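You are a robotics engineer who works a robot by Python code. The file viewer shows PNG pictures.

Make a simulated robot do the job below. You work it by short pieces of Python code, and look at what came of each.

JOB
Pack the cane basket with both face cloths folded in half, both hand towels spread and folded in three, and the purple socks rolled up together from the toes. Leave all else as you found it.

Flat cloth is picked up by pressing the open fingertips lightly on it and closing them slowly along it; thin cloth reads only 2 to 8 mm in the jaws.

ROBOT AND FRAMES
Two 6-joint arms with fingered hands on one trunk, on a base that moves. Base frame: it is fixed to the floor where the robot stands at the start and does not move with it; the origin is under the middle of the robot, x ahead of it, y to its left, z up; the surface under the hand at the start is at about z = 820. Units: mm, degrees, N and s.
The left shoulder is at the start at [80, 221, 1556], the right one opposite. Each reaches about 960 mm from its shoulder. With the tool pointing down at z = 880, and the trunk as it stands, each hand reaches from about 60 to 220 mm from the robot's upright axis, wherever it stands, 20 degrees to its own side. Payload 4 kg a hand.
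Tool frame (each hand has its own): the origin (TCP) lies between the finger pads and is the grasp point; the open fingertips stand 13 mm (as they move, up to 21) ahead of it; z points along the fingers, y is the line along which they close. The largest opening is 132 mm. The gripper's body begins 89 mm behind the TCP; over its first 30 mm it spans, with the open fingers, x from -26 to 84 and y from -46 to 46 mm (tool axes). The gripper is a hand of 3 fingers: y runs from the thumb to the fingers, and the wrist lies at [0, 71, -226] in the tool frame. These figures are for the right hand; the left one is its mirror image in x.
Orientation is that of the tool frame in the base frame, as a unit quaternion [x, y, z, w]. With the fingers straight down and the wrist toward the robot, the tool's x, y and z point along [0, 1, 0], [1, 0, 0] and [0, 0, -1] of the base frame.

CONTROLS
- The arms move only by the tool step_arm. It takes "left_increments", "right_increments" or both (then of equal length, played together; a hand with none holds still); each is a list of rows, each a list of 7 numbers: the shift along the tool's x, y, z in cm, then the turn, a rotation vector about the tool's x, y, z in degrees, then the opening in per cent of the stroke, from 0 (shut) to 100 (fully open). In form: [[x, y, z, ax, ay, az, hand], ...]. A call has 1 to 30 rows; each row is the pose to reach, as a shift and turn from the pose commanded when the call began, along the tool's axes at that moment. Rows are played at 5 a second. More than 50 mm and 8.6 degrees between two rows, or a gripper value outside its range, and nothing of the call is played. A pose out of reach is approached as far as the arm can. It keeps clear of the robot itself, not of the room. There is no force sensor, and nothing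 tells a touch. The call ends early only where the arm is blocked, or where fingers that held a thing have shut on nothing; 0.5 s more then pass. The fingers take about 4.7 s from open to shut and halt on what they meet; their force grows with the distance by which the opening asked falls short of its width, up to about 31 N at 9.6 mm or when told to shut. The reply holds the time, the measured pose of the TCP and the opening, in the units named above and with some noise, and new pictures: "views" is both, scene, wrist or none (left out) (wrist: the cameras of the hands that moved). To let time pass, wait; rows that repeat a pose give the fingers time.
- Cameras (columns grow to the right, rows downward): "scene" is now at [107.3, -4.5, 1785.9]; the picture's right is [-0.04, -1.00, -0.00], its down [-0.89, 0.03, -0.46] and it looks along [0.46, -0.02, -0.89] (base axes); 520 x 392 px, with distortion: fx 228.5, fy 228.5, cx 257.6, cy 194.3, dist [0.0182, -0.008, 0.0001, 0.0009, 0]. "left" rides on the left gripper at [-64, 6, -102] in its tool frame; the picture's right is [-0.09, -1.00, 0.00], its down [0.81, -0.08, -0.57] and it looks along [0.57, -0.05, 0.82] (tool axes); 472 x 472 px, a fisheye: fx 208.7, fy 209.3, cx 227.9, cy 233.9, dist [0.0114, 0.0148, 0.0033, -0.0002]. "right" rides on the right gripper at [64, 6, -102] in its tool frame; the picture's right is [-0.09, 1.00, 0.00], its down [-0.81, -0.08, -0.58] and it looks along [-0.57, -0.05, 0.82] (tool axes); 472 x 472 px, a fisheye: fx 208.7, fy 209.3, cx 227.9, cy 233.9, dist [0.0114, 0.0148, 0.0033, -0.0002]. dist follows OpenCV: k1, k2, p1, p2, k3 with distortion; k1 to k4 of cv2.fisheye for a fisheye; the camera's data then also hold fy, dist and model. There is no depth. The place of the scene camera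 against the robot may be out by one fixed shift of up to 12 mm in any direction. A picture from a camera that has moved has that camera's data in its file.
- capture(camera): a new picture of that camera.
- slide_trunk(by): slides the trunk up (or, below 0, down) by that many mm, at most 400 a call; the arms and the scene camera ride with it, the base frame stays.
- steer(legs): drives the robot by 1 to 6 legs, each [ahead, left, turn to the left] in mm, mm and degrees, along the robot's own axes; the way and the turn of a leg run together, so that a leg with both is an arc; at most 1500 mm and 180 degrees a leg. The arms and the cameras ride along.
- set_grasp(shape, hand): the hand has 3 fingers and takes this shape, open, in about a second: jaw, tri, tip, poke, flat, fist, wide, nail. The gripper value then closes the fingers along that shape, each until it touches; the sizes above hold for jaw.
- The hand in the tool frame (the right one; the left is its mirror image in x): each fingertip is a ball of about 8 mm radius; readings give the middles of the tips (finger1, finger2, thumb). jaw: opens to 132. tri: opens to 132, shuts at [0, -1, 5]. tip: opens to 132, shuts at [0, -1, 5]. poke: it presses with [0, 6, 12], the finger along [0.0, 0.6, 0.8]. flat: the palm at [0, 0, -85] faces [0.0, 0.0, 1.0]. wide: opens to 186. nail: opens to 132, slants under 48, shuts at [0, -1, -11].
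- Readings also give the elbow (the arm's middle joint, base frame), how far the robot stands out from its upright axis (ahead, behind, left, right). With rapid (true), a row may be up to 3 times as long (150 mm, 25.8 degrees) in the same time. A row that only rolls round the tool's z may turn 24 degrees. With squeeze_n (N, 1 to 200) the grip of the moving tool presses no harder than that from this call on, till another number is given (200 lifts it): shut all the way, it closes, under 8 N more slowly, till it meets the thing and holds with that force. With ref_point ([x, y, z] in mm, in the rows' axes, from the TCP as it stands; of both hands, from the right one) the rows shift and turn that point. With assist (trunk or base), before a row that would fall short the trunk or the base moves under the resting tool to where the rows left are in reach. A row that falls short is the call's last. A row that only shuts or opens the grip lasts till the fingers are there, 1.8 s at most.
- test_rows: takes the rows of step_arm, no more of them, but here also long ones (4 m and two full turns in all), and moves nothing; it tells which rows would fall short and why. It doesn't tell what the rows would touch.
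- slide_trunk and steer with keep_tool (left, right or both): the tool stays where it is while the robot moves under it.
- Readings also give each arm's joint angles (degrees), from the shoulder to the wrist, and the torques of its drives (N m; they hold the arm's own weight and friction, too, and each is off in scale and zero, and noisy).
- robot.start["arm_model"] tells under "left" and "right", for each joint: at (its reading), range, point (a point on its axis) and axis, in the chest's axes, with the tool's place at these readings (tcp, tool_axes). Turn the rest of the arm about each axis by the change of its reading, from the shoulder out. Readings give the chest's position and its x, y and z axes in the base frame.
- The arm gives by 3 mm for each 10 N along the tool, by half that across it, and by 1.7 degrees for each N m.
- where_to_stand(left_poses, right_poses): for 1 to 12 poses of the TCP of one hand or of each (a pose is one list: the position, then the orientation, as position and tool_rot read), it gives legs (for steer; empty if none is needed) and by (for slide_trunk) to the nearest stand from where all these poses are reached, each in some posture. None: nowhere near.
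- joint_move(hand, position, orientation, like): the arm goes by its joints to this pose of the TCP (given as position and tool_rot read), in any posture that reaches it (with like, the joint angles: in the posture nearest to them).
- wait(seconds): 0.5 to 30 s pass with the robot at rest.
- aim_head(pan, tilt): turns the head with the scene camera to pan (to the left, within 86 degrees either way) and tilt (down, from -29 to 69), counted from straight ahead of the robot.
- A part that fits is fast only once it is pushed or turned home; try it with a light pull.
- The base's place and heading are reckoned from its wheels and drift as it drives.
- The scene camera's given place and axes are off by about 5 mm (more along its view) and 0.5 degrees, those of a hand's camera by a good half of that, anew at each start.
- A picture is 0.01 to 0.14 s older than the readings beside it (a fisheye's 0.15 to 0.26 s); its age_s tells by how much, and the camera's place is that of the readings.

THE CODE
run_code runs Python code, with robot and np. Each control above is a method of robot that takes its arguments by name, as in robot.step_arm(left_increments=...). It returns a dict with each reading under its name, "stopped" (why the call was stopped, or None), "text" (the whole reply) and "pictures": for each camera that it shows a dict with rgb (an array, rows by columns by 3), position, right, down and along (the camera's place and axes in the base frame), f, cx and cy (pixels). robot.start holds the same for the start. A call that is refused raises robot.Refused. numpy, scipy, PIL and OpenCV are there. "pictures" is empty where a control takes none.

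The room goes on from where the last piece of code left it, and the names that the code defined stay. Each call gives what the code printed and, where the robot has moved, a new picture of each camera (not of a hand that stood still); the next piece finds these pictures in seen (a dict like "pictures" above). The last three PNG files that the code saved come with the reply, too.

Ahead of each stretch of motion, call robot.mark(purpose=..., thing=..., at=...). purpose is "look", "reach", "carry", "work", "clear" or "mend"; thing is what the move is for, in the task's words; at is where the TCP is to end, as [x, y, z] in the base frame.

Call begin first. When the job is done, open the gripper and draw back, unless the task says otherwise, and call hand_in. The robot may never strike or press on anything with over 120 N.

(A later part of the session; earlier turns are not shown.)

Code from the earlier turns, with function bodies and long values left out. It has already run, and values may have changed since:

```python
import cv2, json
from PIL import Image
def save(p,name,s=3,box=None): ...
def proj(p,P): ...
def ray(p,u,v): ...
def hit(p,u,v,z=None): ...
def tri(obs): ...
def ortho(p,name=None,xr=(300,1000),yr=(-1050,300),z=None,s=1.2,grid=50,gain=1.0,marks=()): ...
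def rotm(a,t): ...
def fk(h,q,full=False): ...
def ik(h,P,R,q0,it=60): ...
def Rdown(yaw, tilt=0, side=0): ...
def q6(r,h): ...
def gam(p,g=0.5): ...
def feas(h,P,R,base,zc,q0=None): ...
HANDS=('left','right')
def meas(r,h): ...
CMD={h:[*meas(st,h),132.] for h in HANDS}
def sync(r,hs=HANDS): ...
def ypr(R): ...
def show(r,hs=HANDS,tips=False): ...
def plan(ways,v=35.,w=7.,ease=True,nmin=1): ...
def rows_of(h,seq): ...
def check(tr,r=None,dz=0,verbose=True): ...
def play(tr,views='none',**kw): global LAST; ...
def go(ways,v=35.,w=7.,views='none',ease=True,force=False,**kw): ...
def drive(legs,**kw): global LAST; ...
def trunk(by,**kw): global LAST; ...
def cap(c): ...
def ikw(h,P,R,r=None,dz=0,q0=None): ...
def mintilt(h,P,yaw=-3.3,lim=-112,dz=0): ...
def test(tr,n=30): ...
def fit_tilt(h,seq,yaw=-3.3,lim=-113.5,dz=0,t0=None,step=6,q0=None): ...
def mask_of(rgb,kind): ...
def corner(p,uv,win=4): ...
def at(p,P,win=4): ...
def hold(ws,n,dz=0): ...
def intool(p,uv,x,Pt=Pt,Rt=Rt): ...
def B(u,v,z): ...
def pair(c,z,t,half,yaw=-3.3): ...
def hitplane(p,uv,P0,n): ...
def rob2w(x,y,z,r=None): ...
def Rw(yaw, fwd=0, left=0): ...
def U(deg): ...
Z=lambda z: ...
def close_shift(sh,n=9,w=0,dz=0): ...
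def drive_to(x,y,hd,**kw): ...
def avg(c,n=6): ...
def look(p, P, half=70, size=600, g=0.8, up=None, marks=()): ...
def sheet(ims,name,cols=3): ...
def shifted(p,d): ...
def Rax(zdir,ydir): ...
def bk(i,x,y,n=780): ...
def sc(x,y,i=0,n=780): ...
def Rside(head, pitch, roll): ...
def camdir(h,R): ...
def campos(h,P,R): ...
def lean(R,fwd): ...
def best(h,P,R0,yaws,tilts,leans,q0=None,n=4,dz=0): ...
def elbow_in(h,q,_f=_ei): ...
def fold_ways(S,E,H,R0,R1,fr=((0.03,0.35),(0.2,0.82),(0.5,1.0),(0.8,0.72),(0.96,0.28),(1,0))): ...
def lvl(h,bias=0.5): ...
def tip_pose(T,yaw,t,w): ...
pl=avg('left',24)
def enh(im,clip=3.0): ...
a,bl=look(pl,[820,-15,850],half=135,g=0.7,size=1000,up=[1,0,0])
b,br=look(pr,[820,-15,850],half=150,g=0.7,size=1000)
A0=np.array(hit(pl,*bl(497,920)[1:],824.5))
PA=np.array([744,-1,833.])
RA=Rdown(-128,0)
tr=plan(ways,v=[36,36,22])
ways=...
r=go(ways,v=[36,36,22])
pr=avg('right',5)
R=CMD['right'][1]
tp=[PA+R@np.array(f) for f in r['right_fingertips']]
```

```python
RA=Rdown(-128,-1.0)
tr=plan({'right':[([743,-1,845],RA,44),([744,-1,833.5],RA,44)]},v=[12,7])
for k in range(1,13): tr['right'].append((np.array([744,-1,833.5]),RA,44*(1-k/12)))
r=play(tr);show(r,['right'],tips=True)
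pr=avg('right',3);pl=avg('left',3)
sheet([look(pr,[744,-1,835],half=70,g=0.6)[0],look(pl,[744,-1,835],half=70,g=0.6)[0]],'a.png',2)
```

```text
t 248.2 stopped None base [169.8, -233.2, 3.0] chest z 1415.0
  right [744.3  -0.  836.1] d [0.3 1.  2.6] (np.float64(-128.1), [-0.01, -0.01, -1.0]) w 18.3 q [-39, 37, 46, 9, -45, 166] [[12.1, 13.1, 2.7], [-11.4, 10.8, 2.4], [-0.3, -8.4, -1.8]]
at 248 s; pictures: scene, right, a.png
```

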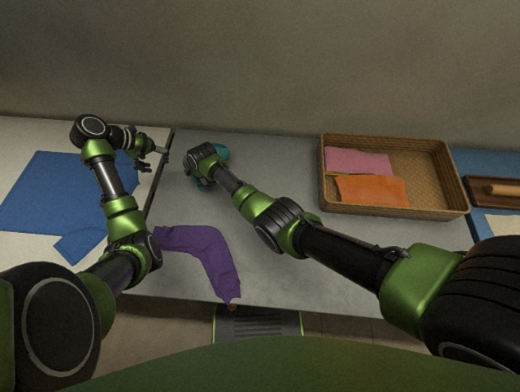

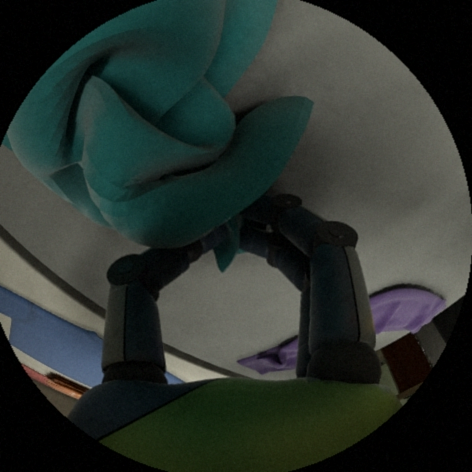

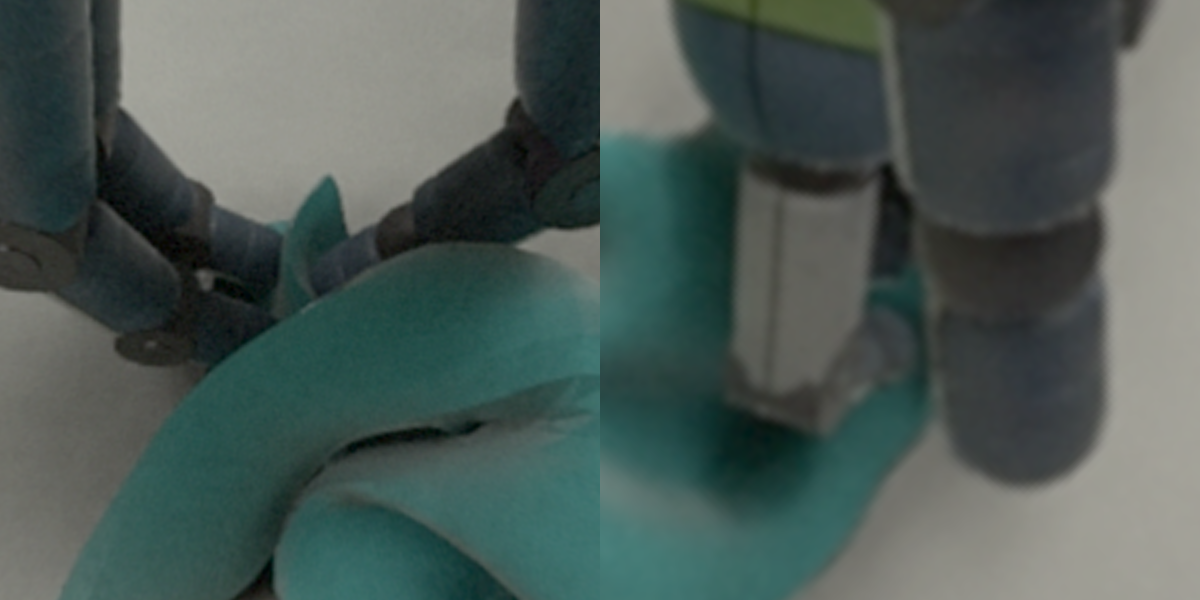

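```python
robot.mark(purpose='work',thing='teal hand towel',at=[715,-290,880])
ways={'right':[([735,-8,858],Rdown(-127,0)),([712,-110,880],Rdown(-112,3)),([715,-290,882],Rdown(-95,6))]}
r=go(ways,v=[12,28,32]);show(r,['right'],tips=True)
ps=avg('scene',5);pl=avg('left',5);pr=avg('right',5)
ortho(shifted(dict(ps,rgb=gam(ps,0.7)),[-7,-5,0]),'a.png',xr=(520,1000),yr=(-400,170),z=828,s=1.8,grid=50)
ortho(dict(pl,rgb=gam(pl,0.6)),'b.png',xr=(520,1000),yr=(-400,170),z=828,s=1.8,grid=50)
```

```text
t 251.6 stopped None base [169.8, -233.2, 3.0] chest z 1414.9
  right [ 714.3 -290.2  882.2] d [-0.7 -0.2  0.2] (np.float64(-95.1), [0.0, 0.11, -0.99]) w 14.6 q [-6, 11, 93, 45, -90, 110] [[13.0, 11.5, 4.6], [-11.7, 9.0, 2.5], [-0.1, -7.5, 0.2]]
at 252 s; pictures: scene, right, a.png, b.png
```

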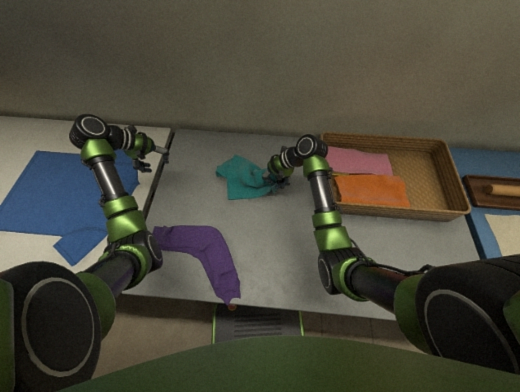

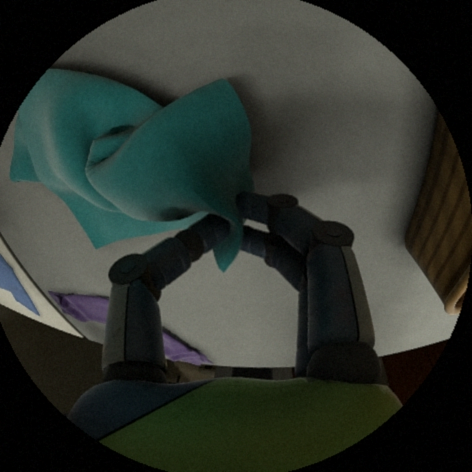

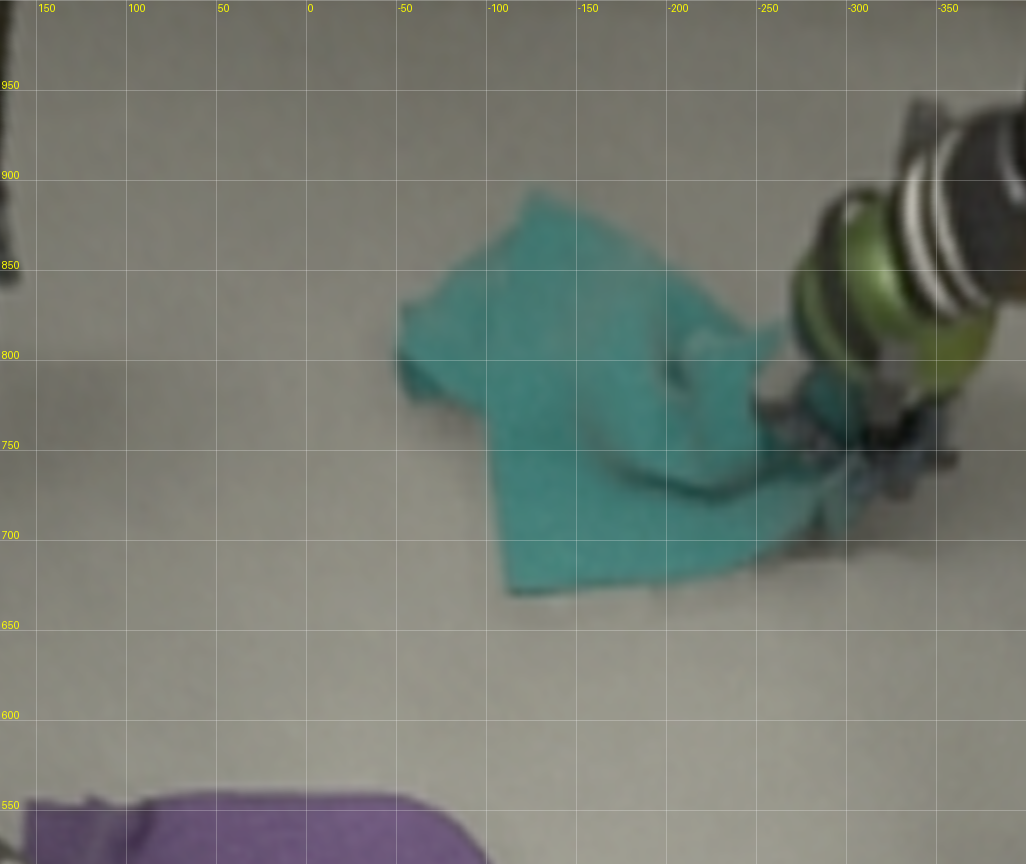

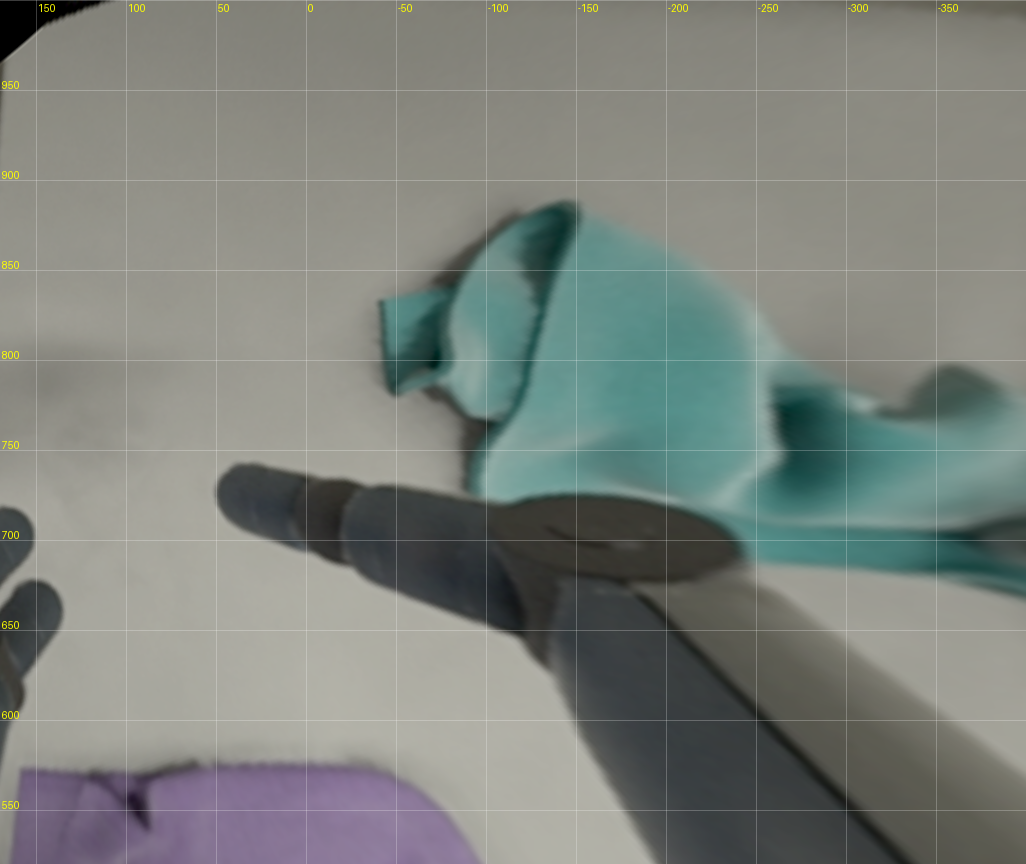

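```python
robot.mark(purpose='reach',thing='teal hand towel',at=[699,-148,833])
ways={'left':[([715,0,935],Rdown(100,3),46),([697,-120,888],Rdown(92,1),46),([697,-146,860],Rdown(92,0),46)]}
r=go(ways,v=[38,34,18]);show(r,['left'],tips=True)
pl=avg('left',5)
PB=np.array([699,-148,833.])
R=CMD['left'][1];tp=[PB+R@np.array(f) for f in r['left_fingertips']]
ortho(dict(pl,rgb=gam(pl,0.6)),'a.png',xr=(640,800),yr=(-240,-70),z=824.5,s=5,grid=20,marks=tp)
print(lvl('left'),np.round(tp))
```

```text
t 255.1 stopped None base [169.8, -233.2, 3.0] chest z 1414.9
  left [ 697.1 -146.2  859.7] d [ 0.1 -0.2 -0.3] (np.float64(92.1), [-0.0, -0.0, -1.0]) w 46.7 q [-11, 12, 89, 40, -92, 105] [[-12.0, 31.3, 5.0], [11.6, 32.3, 4.9], [0.1, -33.2, 3.9]]
(np.float64(-1.3660250871844564), np.float64(12.425)) [[ 710. -116.  828.]
 [ 686. -116.  828.]
 [ 700. -181.  829.]]
at 255 s; pictures: scene, left, a.png
```

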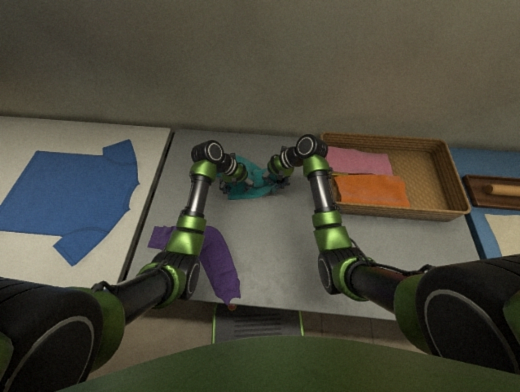

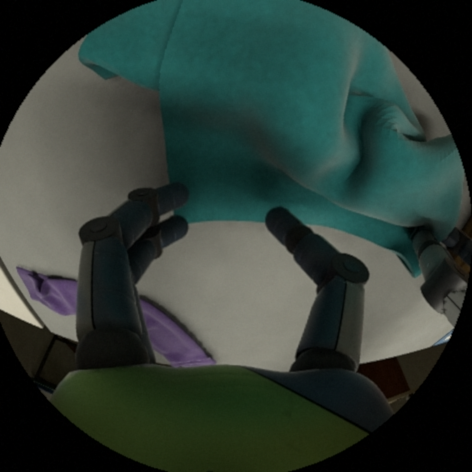

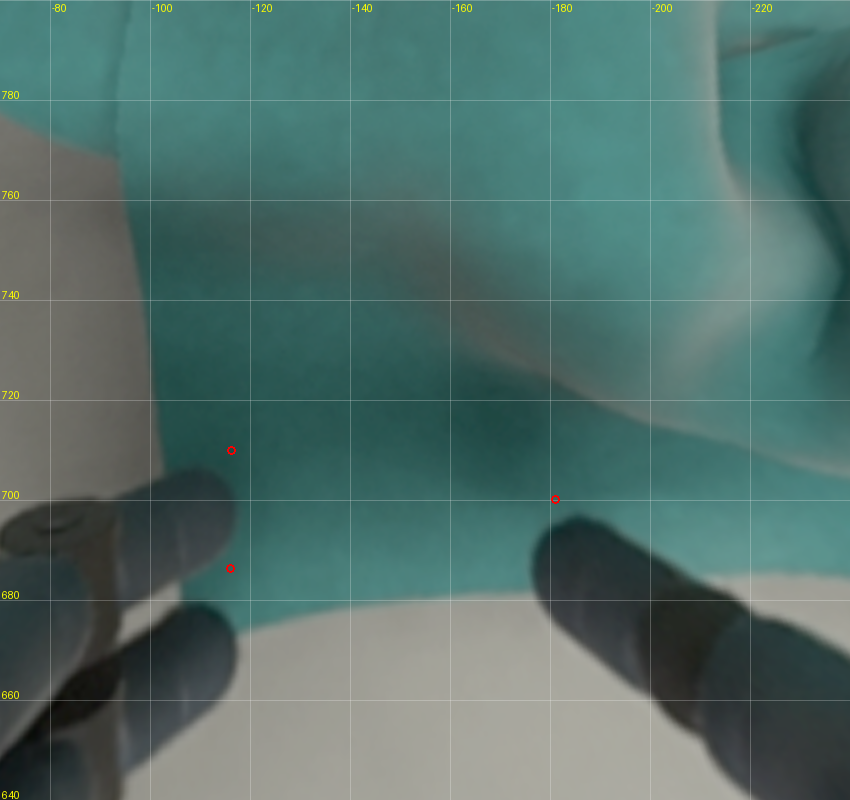

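```python
PB=np.array([702,-150,833.5]);RB=Rdown(92,-1.2)
tr=plan({'left':[(PB+[-1,0,11],RB,46),(PB,RB,46)]},v=[12,7])
for k in range(1,13): tr['left'].append((PB,RB,46*(1-k/12)))
r=play(tr);show(r,tips=True)
pr=avg('right',3);pl=avg('left',3)
sheet([look(pl,PB,half=70,g=0.6)[0],look(pr,PB,half=70,g=0.6)[0]],'a.png',2)
for z,dz in ((1100,0),(1200,0),(1270,171),(1290,171),(1230,100)):
  for x in (700,780,850):
    print(z,dz,x,best('left',np.array([x,-195,z]),Rdown(90,0),range(80,131,10),(-20,-10,0,10),(0,10,20,30,40),n=1,dz=dz),best('right',np.array([x,-345,z]),Rdown(-90,0),range(-130,-79,10),(-20,-10,0,10),(0,10,20,30,40),n=1,dz=dz))
```

```text
t 259.2 stopped None base [169.8, -233.2, 3.0] chest z 1415.0
  left [ 702.2 -149.9  834.4] d [0.2 0.1 0.9] (np.float64(92.1), [-0.0, 0.02, -1.0]) w 14.4 q [-12, 13, 84, 38, -88, 103] [[-11.5, 9.3, 3.3], [11.8, 9.9, 3.1], [0.5, -7.3, 0.0]]
  right [ 714.9 -290.7  881.8] d [-0.1 -0.7 -0.2] (np.float64(-95.1), [0.0, 0.11, -0.99]) w 14.4 q [-6, 11, 93, 44, -90, 110] [[13.0, 11.5, 4.6], [-11.7, 9.0, 2.5], [-0.1, -7.5, 0.2]]
1100 0 700 [(10, 90, 0, 10, [-18, 24, 115, 39, -112, 126])] [(18, -100, 10, 10, [3, 16, 124, 53, -108, 127])]
1100 0 780 [(0, 90, 0, 0, [-15, 39, 89, 42, -111, 124])] [(14, -100, 0, 10, [-1, 28, 108, 41, -109, 124])]
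1100 0 850 [(0, 90, 0, 0, [-14, 49, 70, 41, -105, 116])] [(10, -100, 0, 0, [0, 42, 83, 41, -108, 123])]
1200 0 700 [(18, 100, 10, 10, [-14, 32, 121, 48, -112, 142])] [(31, -110, 10, 20, [3, 22, 137, 49, -108, 139])]
1200 0 780 [(14, 90, 10, 10, [-12, 41, 101, 53, -111, 128])] [(25, -110, 10, 10, [3, 34, 115, 49, -108, 140])]
1200 0 850 [(10, 90, 0, 10, [-14, 51, 83, 40, -110, 120])] [(14, -100, 10, 0, [3, 48, 87, 54, -111, 132])]
1270 171 700 [(10, 90, 0, 10, [-18, 24, 115, 39, -112, 125])] [(18, -100, 10, 10, [3, 16, 124, 53, -108, 127])]
1270 171 780 [(0, 90, 0, 0, [-15, 38, 89, 42, -111, 124])] [(14, -100, 0, 10, [-1, 27, 108, 40, -109, 124])]
1270 171 850 [(0, 90, 0, 0, [-14, 49, 70, 41, -105, 116])] [(10, -100, 0, 0, [0, 42, 83, 41, -108, 123])]
1290 171 700 [(14, 90, 10, 10, [-13, 24, 116, 51, -109, 127])] [(18, -100, 10, 10, [3, 18, 125, 54, -110, 130])]
1290 171 780 [(10, 90, 0, 10, [-16, 35, 99, 39, -109, 121])] [(14, -100, 0, 10, [-1, 29, 109, 41, -111, 125])]
1290 171 850 [(0, 90, 0, 0, [-14, 50, 70, 41, -107, 118])] [(10, -100, 0, 0, [0, 43, 84, 42, -110, 124])]
1230 100 700 [(14, 90, 10, 10, [-13, 25, 116, 51, -110, 128])] [(18, -100, 10, 10, [3, 19, 126, 54, -111, 132])]
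1230 100 780 [(10, 90, 0, 10, [-16, 36, 99, 39, -110, 122])] [(14, -100, 0, 10, [-1, 31, 109, 42, -112, 127])]
1230 100 850 [(0, 90, 0, 0, [-14, 51, 71, 41, -108, 119])] [(10, -100, 0, 0, [0, 44, 84, 42, -111, 125])]
at 259 s; pictures: scene, left, a.png
```

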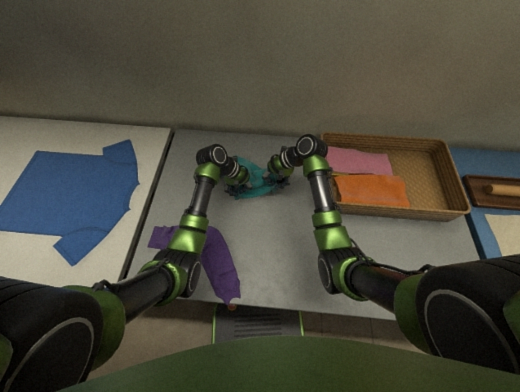

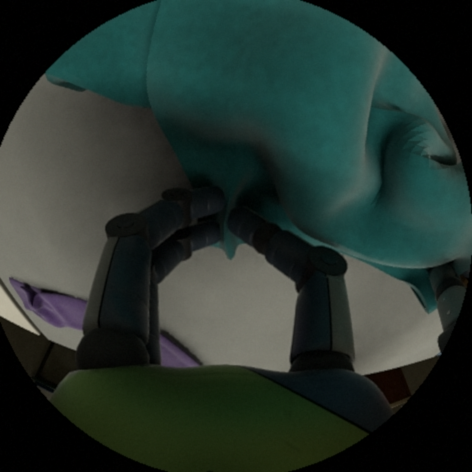

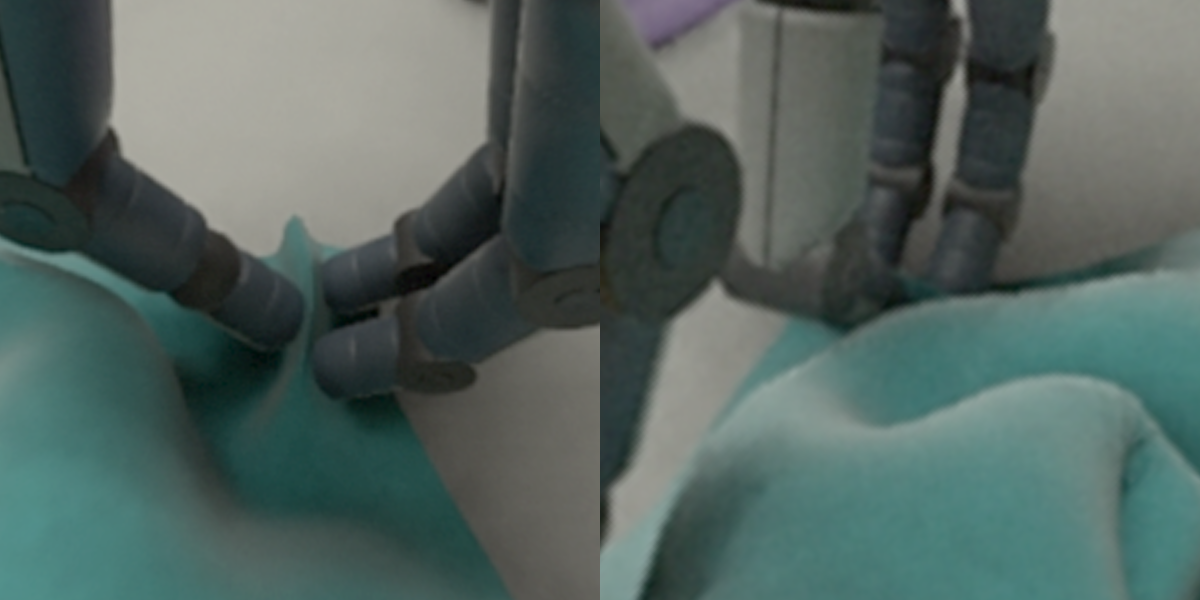

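```python
for x,z in ((850,1270),(820,1270),(870,1270),(800,1215),(740,1160),(660,1070),(570,950),(490,845),(470,845)):
    print(x,z,best('left',np.array([x,-200,z]),Rdown(90,0),range(80,131,5),(-10,0,10,20),(0,5,10,15,20,30,40),n=1),best('right',np.array([x,-346,z]),Rdown(-90,0),range(-130,-79,5),(-10,0,10,20),(0,5,10,15,20,30,40),n=1))
```

```text
850 1270 [(10, 90, 10, 0, [-11, 62, 72, 55, -112, 130])] [(18, -100, 10, 10, [3, 51, 95, 55, -112, 133])]
820 1270 [(12, 95, 10, 5, [-11, 54, 88, 52, -111, 135])] [(21, -105, 10, 10, [3, 47, 104, 53, -112, 139])]
870 1270 [(5, 95, 0, 0, [-14, 66, 65, 42, -112, 129])] [(15, -100, 10, 5, [3, 56, 85, 55, -112, 133])]
800 1215 [(11, 90, 10, 5, [-12, 47, 92, 54, -112, 130])] [(18, -100, 10, 10, [3, 40, 107, 55, -112, 133])]
740 1160 [(11, 90, 10, 5, [-13, 35, 105, 54, -112, 132])] [(18, -100, 10, 10, [3, 27, 119, 55, -112, 133])]
660 1070 [(5, 90, 0, 5, [-20, 19, 117, 40, -112, 129])] [(14, -100, 0, 10, [-3, 10, 130, 41, -112, 127])]
570 950 [(0, 90, 0, 0, [-23, 0, 119, 38, -101, 124])] [(0, -90, 0, 0, [-3, -6, 126, 43, -109, 114])]
490 845 [(0, 90, 0, 0, [-28, -15, 116, 36, -83, 117])] [(0, -90, 0, 0, [-5, -23, 122, 40, -92, 102])]
470 845 [(0, 90, 0, 0, [-30, -18, 118, 35, -81, 118])] [(0, -90, 0, 0, [-6, -26, 124, 39, -90, 102])]
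at 259 s; pictures: none, as the robot has not moved
```

```python
robot.mark(purpose='work',thing='teal hand towel',at=[835,-275,1285])
ways={'left':[([706,-153,868],Rdown(91,1)),([740,-178,960],Rdown(90,4)),([795,-198,1130],lean(Rdown(92,8),3)),([835,-202,1285],lean(Rdown(96,10),6))],
      'right':[([712,-297,892],Rdown(-95,6)),([738,-323,963],Rdown(-95,6)),([792,-344,1130],lean(Rdown(-101,8),7)),([830,-348,1285],lean(Rdown(-106,10),11))]}
r=go(ways,v=[14,28,38,36]);show(r)
robot.wait(seconds=0.6) if False else None
ps=avg('scene',3);pl=avg('left',3);pr=avg('right',3)
sheet([look(ps,[830,-275,1060],half=300,g=0.7,size=700)[0],look(pl,[830,-275,1060],half=220,g=0.6,size=700,up=[1,0,0])[0],look(pr,[830,-275,1060],half=220,g=0.6,size=700,up=[1,0,0])[0]],'a.png',3)
```

```text
t 263.3 stopped None base [169.8, -233.2, 3.0] chest z 1414.9
  left [ 834.7 -201.  1284.7] d [-0.3  1.  -0.3] (np.float64(94.9), [0.13, -0.17, -0.98]) w 14.0 q [-11, 56, 88, 52, -111, 136] 
  right [ 830.6 -348.6 1284.4] d [ 0.6 -0.6 -0.6] (np.float64(-103.8), [0.23, 0.17, -0.96]) w 14.2 q [3, 49, 104, 53, -112, 140]
at 264 s; pictures: scene, right, left
```

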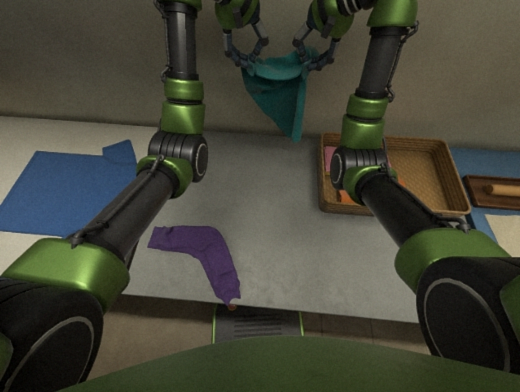

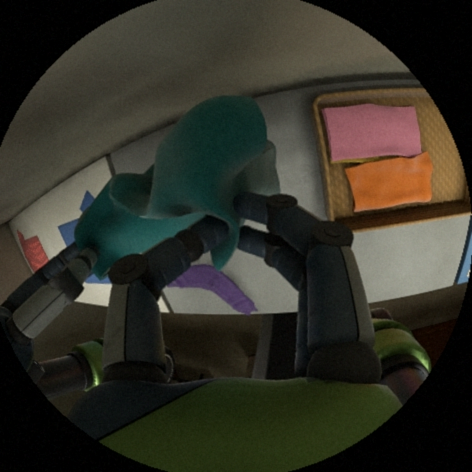

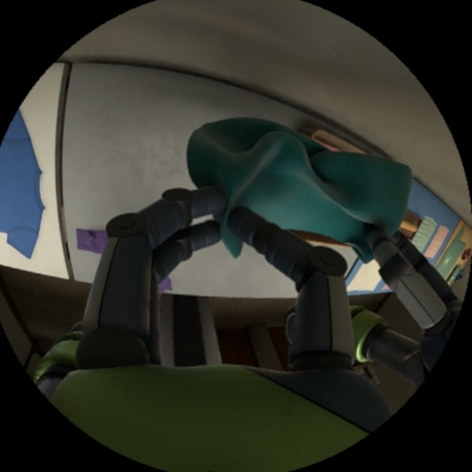

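```python
ps=avg('scene',10);pl=avg('left',6);pr=avg('right',6)
a=look(ps,[850,-275,1100],half=260,g=0.6,size=900)[0]
Image.fromarray(np.hstack([a,enh(a)])).save('a.png')
sheet([look(pl,[860,-275,1230],half=130,g=0.55,size=800,up=[1,0,0])[0],look(pr,[860,-275,1230],half=130,g=0.55,size=800,up=[1,0,0])[0]],'b.png',2)
print(ps['position'])
```

```text
[ 276.  -232.3 1644.9]
at 267 s; pictures: a.png, b.png
```

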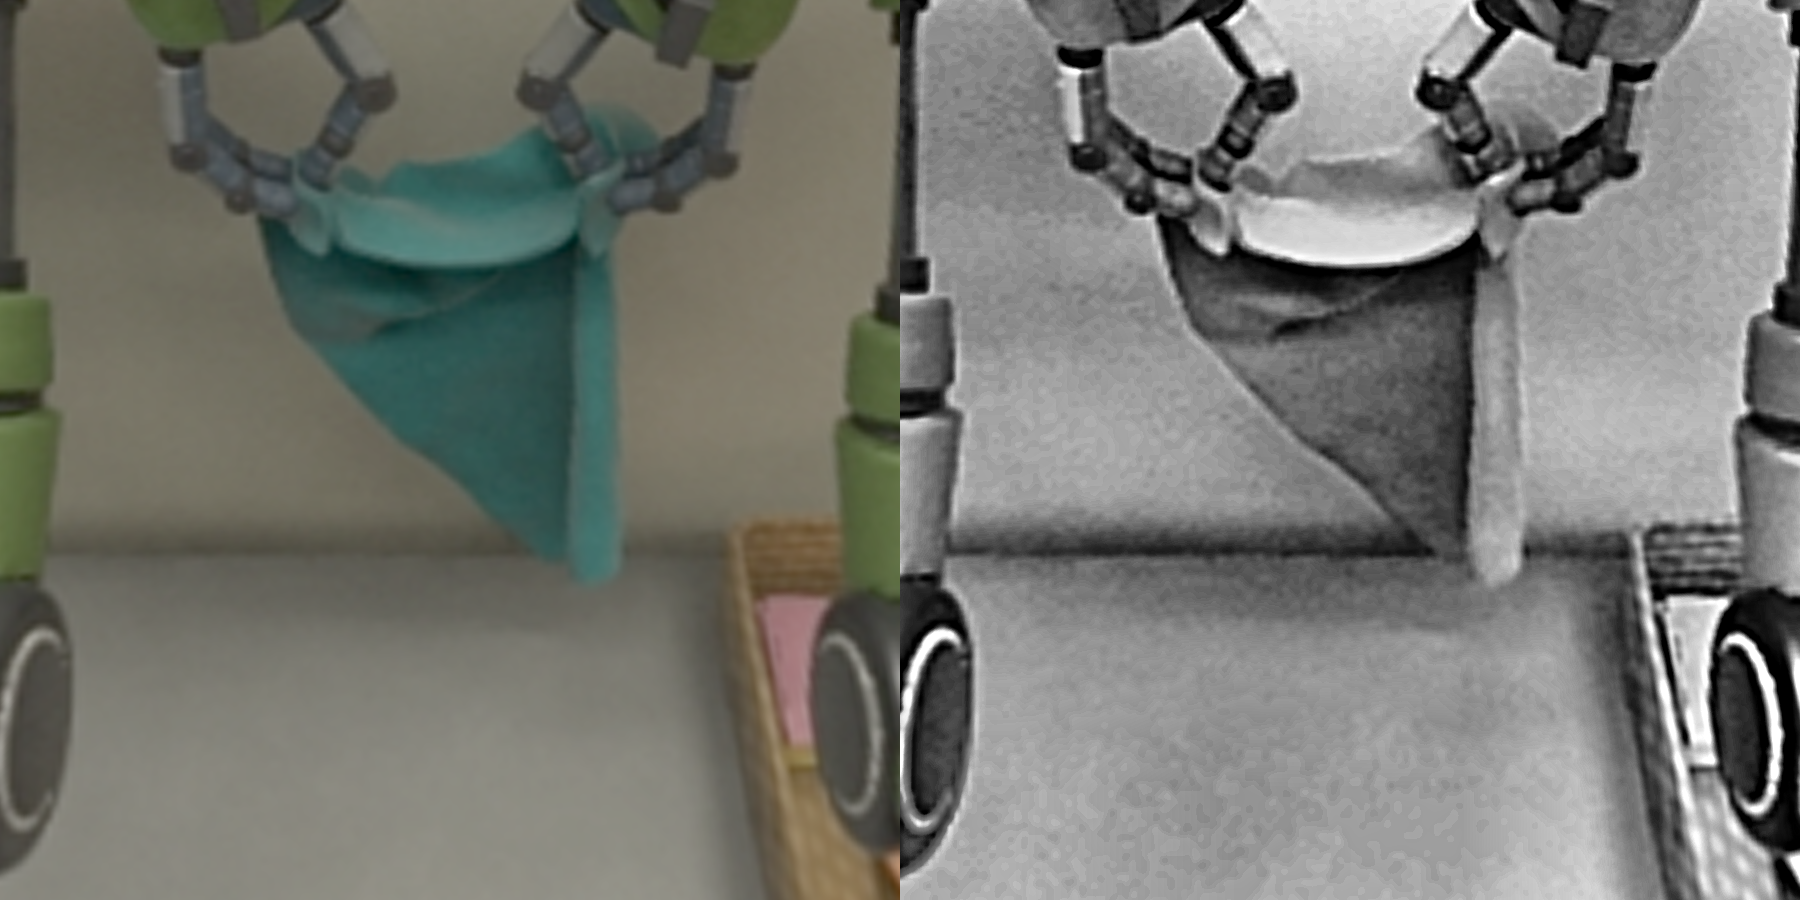

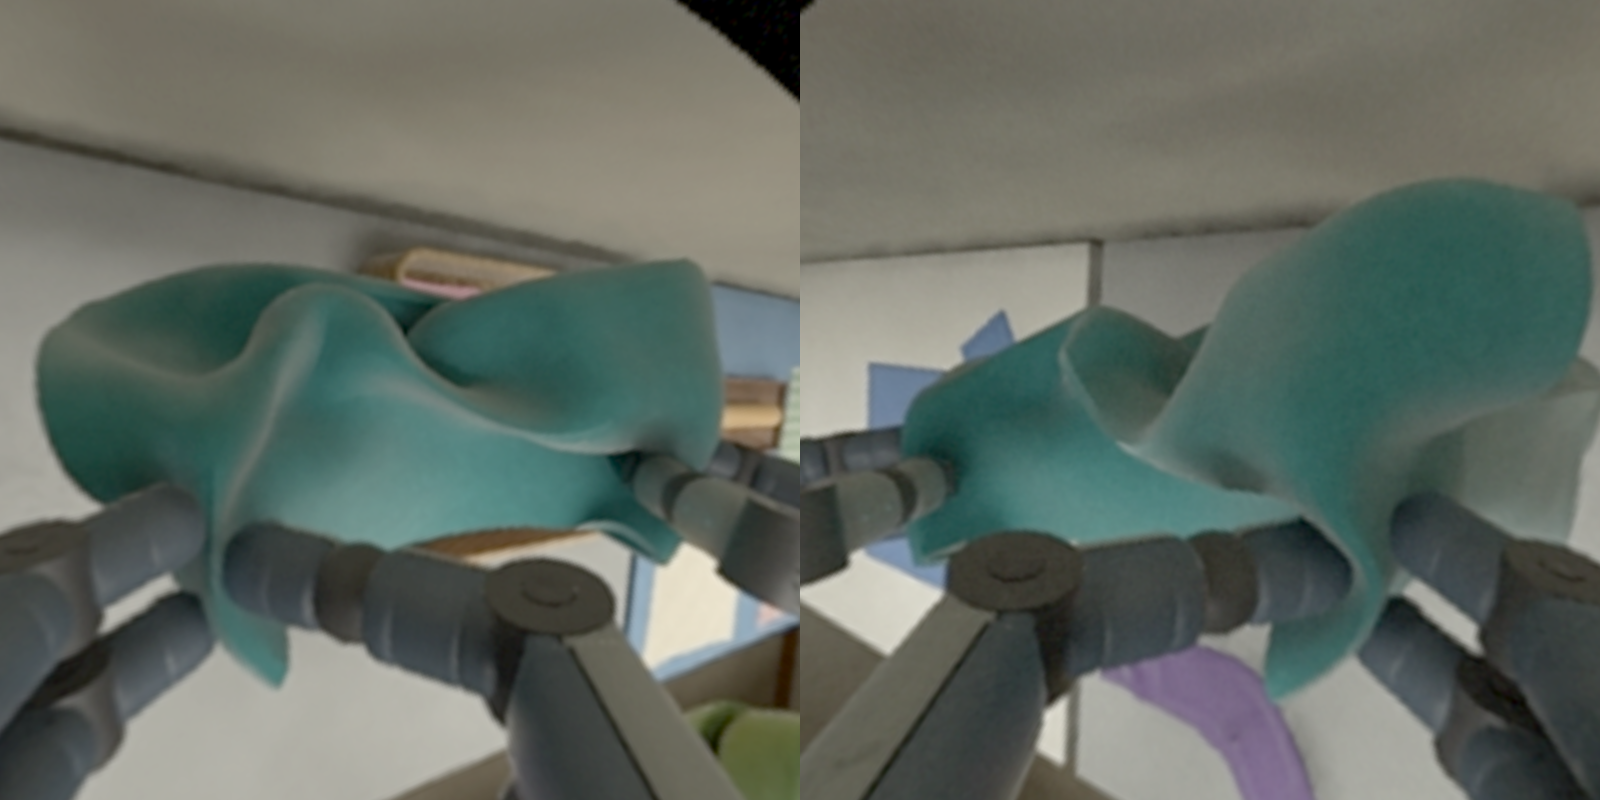

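```python
def both(x,z,ln=0,d=154,yc=-275):
    return {'left':(np.array([x+2,yc+d/2,z]),lean(Rdown(96,10),8+ln),0.),'right':(np.array([x-2,yc-d/2,z]),lean(Rdown(-106,10),13+ln),0.)}
seq=[both(825,1300,2),both(815,1375,10),both(800,1255,0),both(800,1375,12),both(800,1255,0),both(800,1375,12),both(800,1255,0),both(805,1300,4),both(805,1300,4)]
tr={h:[s[h] for s in seq] for h in HANDS}
check(tr);print(test(tr))
```

```text
left rows 9 maxerr 0 at 2 qmin [-12, 49, 91, 50, -114, 135] qmax [-11, 61, 102, 51, -111, 138] maxdq 12.0
right rows 9 maxerr 0 at 2 qmin [4, 42, 107, 53, -114, 139] qmax [4, 55, 116, 54, -112, 143] maxdq 13.0
every row is in reach
left fingertips at the last pose, as now bent (base frame): [[818.0, -188.0, 1298.0], [795.0, -190.0, 1293.0], [807.0, -206.0, 1302.0]]
right fingertips at the last pose, as now bent (base frame): [[813.0, -364.0, 1297.0], [791.0, -356.0, 1291.0], [805.0, -343.0, 1302.0]]
at 267 s; pictures: scene
```

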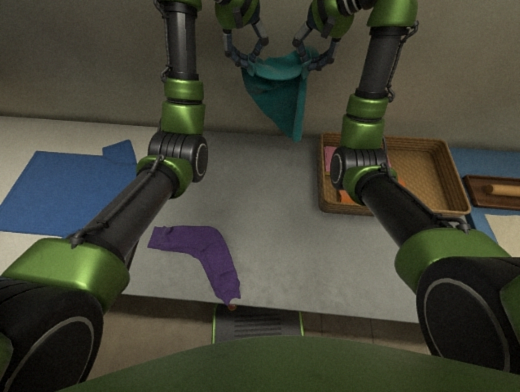

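```python
robot.mark(purpose='work',thing='teal hand towel',at=[805,-275,1300])
r=play(tr,rapid=True);show(r)
ps=avg('scene',14)
ps=avg('scene',6)
a=look(ps,[830,-275,1100],half=280,g=0.6,size=900)[0]
Image.fromarray(np.hstack([a,enh(a)])).save('a.png')
```

```text
t 270.6 stopped None base [169.8, -233.2, 3.0] chest z 1414.9
  left [ 805.8 -196.8 1300.1] d [-1.2  1.2  0.1] (np.float64(93.8), [0.23, -0.17, -0.96]) w 14.0 q [-12, 53, 100, 51, -113, 137] 
  right [ 803.  -351.3 1299.9] d [ 0.   0.7 -0.1] (np.float64(-102.3), [0.33, 0.17, -0.93]) w 14.2 q [4, 46, 114, 54, -113, 141]
at 273 s; pictures: scene, right, left, a.png
```

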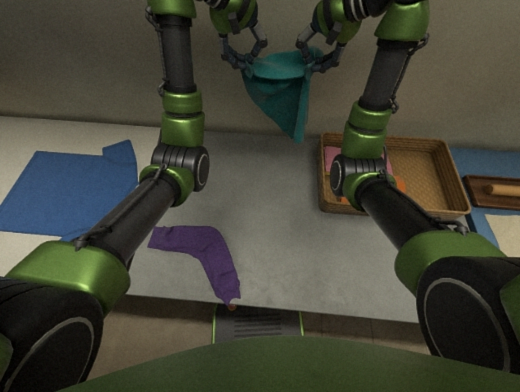

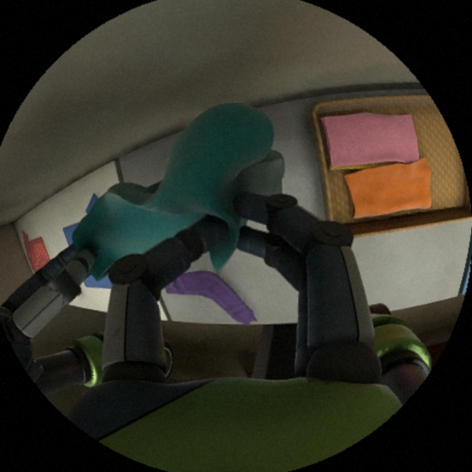

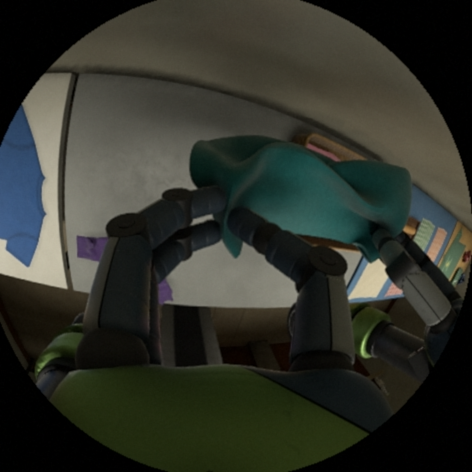

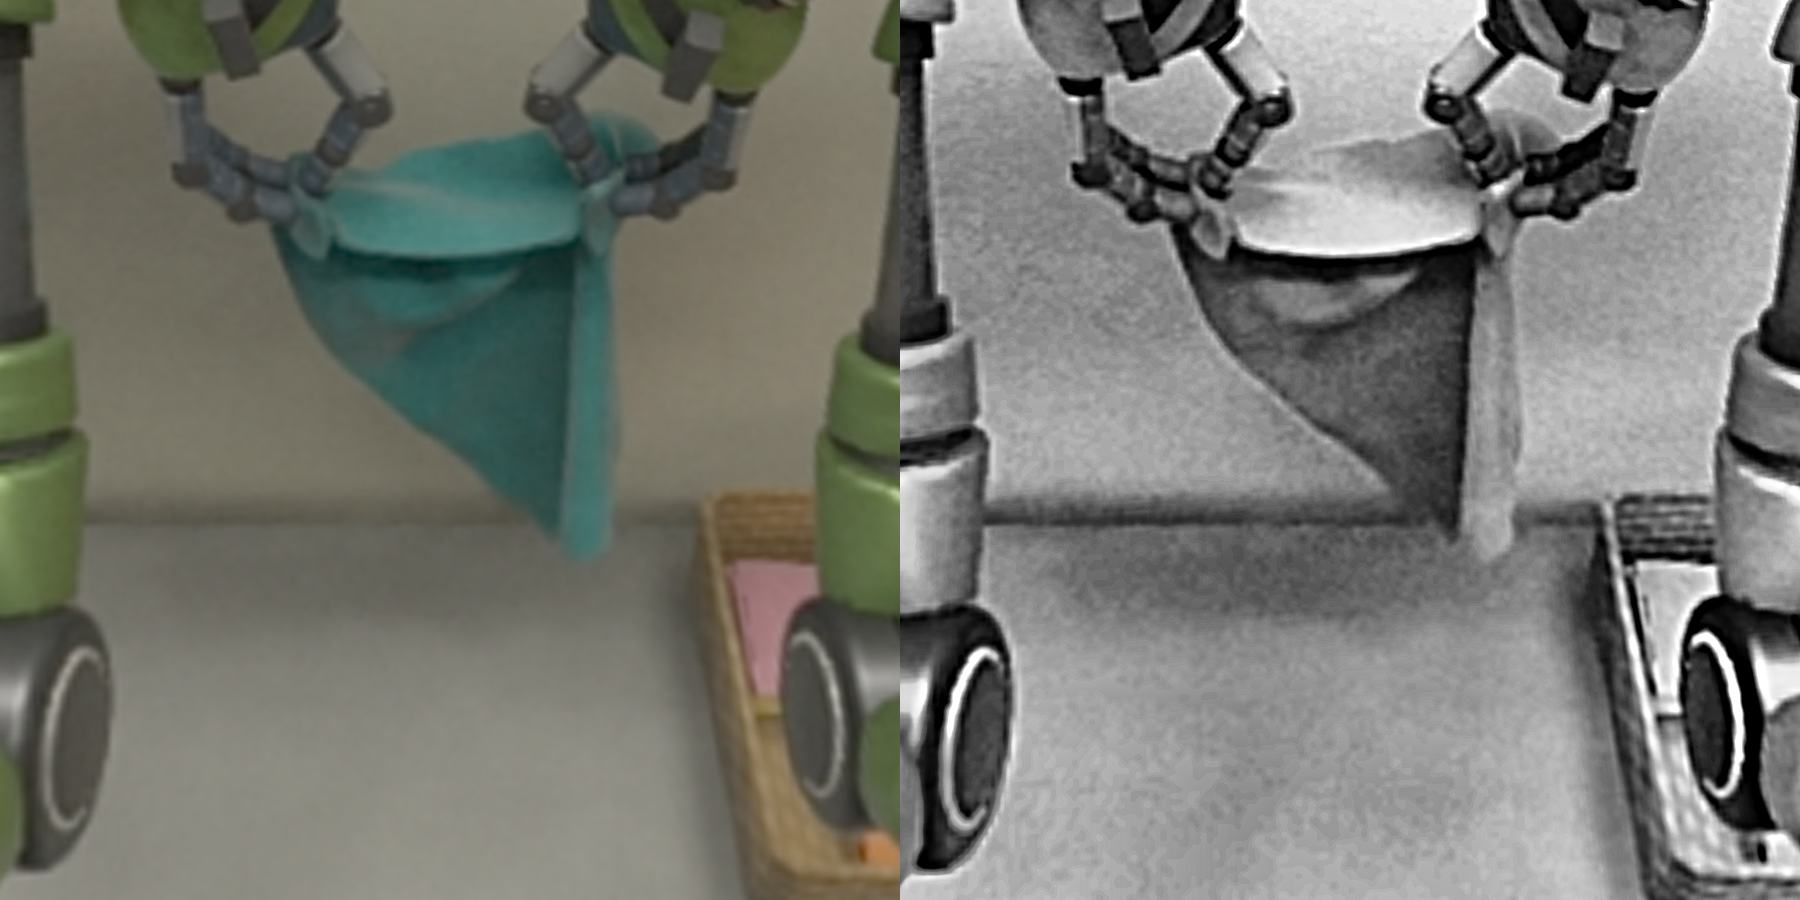

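```python
for dz in (0,171):
  for x in (800,860):
    for h,y,sg in (('left',-198,1),('right',-352,-1)):
        res=[]
        for t in (10,20,30,45,60,75):
            bestl=None
            for yw in (70,80,90,100,110):
                for l in range(20,-91,-5):
                    R=lean(Rdown(sg*yw,t),l);q,e=ikw(h,np.array([x,y,1290.]),R,dz=dz)
                    if e<1 and abs(q[4])<113 and abs(q[5])<170:
                        if bestl is None or l<bestl[0]: bestl=(l,yw,q.round().astype(int).tolist())
                    elif l<10: break
            res.append((t,bestl))
        print(dz,x,h,res)
```

```text
0 800 left [(10, (-5, 110, [-12, 56, 91, 47, -112, 154])), (20, (-60, 100, [-7, 76, 27, 71, -112, 163])), (30, (-70, 90, [-4, 73, 24, 85, -108, 166])), (45, (-70, 70, [-2, 61, 34, 108, -100, 166])), (60, (-60, 70, [0, 49, 56, 112, -88, 167])), (75, (-60, 70, [0, 38, 71, 115, -72, 170]))]
0 800 right [(10, (15, 110, [4, 45, 114, 51, -112, 143])), (20, (-10, 110, [7, 51, 98, 64, -113, 158])), (30, (-40, 100, [10, 57, 72, 80, -113, 168])), (45, (-55, 80, [12, 55, 57, 103, -106, 169])), (60, (-55, 70, [14, 47, 60, 115, -96, 168])), (75, (-50, 70, [15, 38, 71, 120, -83, 165]))]
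0 860 left [(10, (-35, 110, [-10, 90, 12, 48, -102, 142])), (20, (-40, 110, [-7, 79, 32, 57, -104, 154])), (30, (-55, 110, [-5, 83, 17, 64, -98, 157])), (45, (-70, 100, [-2, 73, 26, 79, -94, 169])), (60, (-70, 80, [0, 60, 39, 102, -85, 169])), (75, (-65, 70, [0, 48, 51, 116, -74, 166]))]
0 860 right [(10, (0, 110, [3, 57, 88, 51, -112, 144])), (20, (-30, 110, [6, 66, 61, 62, -113, 156])), (30, (-60, 110, [8, 76, 30, 67, -109, 164])), (45, (-75, 90, [12, 76, 12, 88, -104, 163])), (60, (-65, 80, [14, 57, 45, 104, -93, 170])), (75, (-55, 80, [15, 45, 63, 110, -80, 166]))]
171 800 left [(10, (-50, 110, [-10, 68, 23, 51, -104, 146])), (20, (-60, 110, [-7, 70, 14, 58, -100, 148])), (30, (-70, 110, [-5, 64, 23, 64, -99, 159])), (45, (-90, 100, [-1, 62, 14, 79, -94, 166])), (60, (-85, 80, [1, 44, 38, 101, -86, 168])), (75, (-75, 80, [1, 31, 60, 106, -73, 166]))]
171 800 right [(10, (-20, 110, [3, 42, 84, 51, -113, 145])), (20, (-45, 110, [6, 49, 63, 61, -113, 155])), (30, (-80, 110, [8, 67, 12, 63, -107, 158])), (45, (-85, 90, [13, 56, 22, 86, -104, 162])), (60, (-80, 80, [15, 41, 44, 101, -95, 167])), (75, (-75, 80, [17, 29, 63, 105, -81, 170]))]
171 860 left [(10, (-30, 110, [-10, 66, 34, 47, -97, 137])), (20, (-40, 110, [-7, 70, 22, 55, -93, 138])), (30, (-45, 110, [-5, 63, 33, 62, -92, 145])), (45, (-65, 110, [-2, 63, 25, 70, -86, 155])), (60, (-85, 100, [0, 58, 23, 82, -81, 166])), (75, (-80, 90, [1, 41, 49, 94, -70, 169]))]
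171 860 right [(10, (-40, 110, [3, 68, 26, 48, -106, 136])), (20, (-45, 110, [6, 65, 31, 56, -104, 141])), (30, (-55, 110, [8, 66, 24, 62, -100, 145])), (45, (-70, 110, [11, 60, 30, 69, -96, 159])), (60, (-80, 100, [14, 51, 39, 82, -90, 168])), (75, (-75, 90, [16, 39, 53, 96, -79, 167]))]
at 273 s; pictures: none, as the robot has not moved
```

```python
def wristpos(h,P,R): return P+R@np.array([0,71,-226.])
ways={'left':[([800,-198,1295],lean(Rdown(98,22),-10)),([795,-198,1290],lean(Rdown(100,28),-32))],
      'right':[([796,-352,1295],lean(Rdown(-106,26),-8)),([791,-352,1285],lean(Rdown(-104,33),-36))]}
tr=plan(ways,v=30,w=7.5);check(tr);print(test(tr))
for h in HANDS: print(wristpos(h,*tr[h][-1][:2]).round())
ps=avg('scene',3)
print([np.round(hit(ps,u,v,820)) for u,v in ((200,129),(260,131),(310,133))])
```

```text
left rows 9 maxerr 0 at 0 qmin [-11, 54, 73, 53, -112, 139] qmax [-5, 58, 96, 73, -107, 163] maxdq 4.0
right rows 9 maxerr 0 at 8 qmin [5, 47, 82, 56, -112, 143] qmax [11, 53, 111, 79, -109, 170] maxdq 5.0
every row is in reach
left fingertips at the last pose, as now bent (base frame): [[800.0, -189.0, 1278.0], [780.0, -193.0, 1291.0], [798.0, -205.0, 1293.0]]
right fingertips at the last pose, as now bent (base frame): [[793.0, -361.0, 1271.0], [776.0, -355.0, 1287.0], [795.0, -344.0, 1288.0]]
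[ 858.  -32. 1446.]
[ 844. -529. 1433.]
[array([1053.,   53.,  820.]), array([1045., -234.,  820.]), array([1035., -470.,  820.])]
at 274 s; pictures: scene
```

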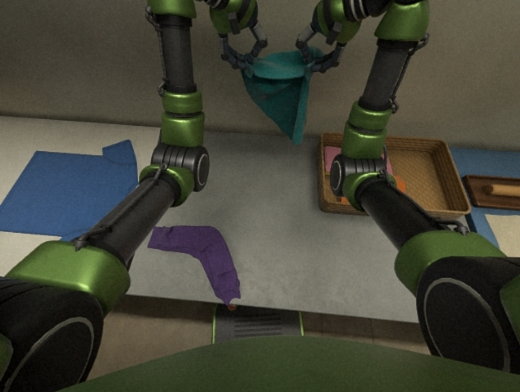

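```python
robot.mark(purpose='work',thing='teal hand towel',at=[793,-275,1288])
r=play(tr);show(r)
ps=avg('scene',8)
ps=avg('scene',6);pl=avg('left',3);pr=avg('right',3)
a=look(ps,[810,-275,1100],half=280,g=0.6,size=900)[0]
Image.fromarray(np.hstack([a,enh(a)])).save('a.png')
sheet([look(pl,[810,-275,1100],half=200,g=0.55,size=800,up=[1,0,0])[0],look(pr,[810,-275,1100],half=200,g=0.55,size=800,up=[1,0,0])[0]],'b.png',2)
```

```text
t 276.3 stopped None base [169.8, -233.2, 3.0] chest z 1414.9
  left [ 794.  -197.1 1290.5] d [-1.   0.9  0.5] (np.float64(113.6), [-0.4, -0.47, -0.79]) w 14.0 q [-5, 58, 75, 73, -107, 164] 
  right [ 790.4 -351.6 1285.1] d [-0.6  0.4  0.1] (np.float64(-120.8), [-0.39, 0.53, -0.76]) w 13.8 q [11, 52, 84, 79, -110, 171]
at 277 s; pictures: scene, right, left, a.png, b.png
```

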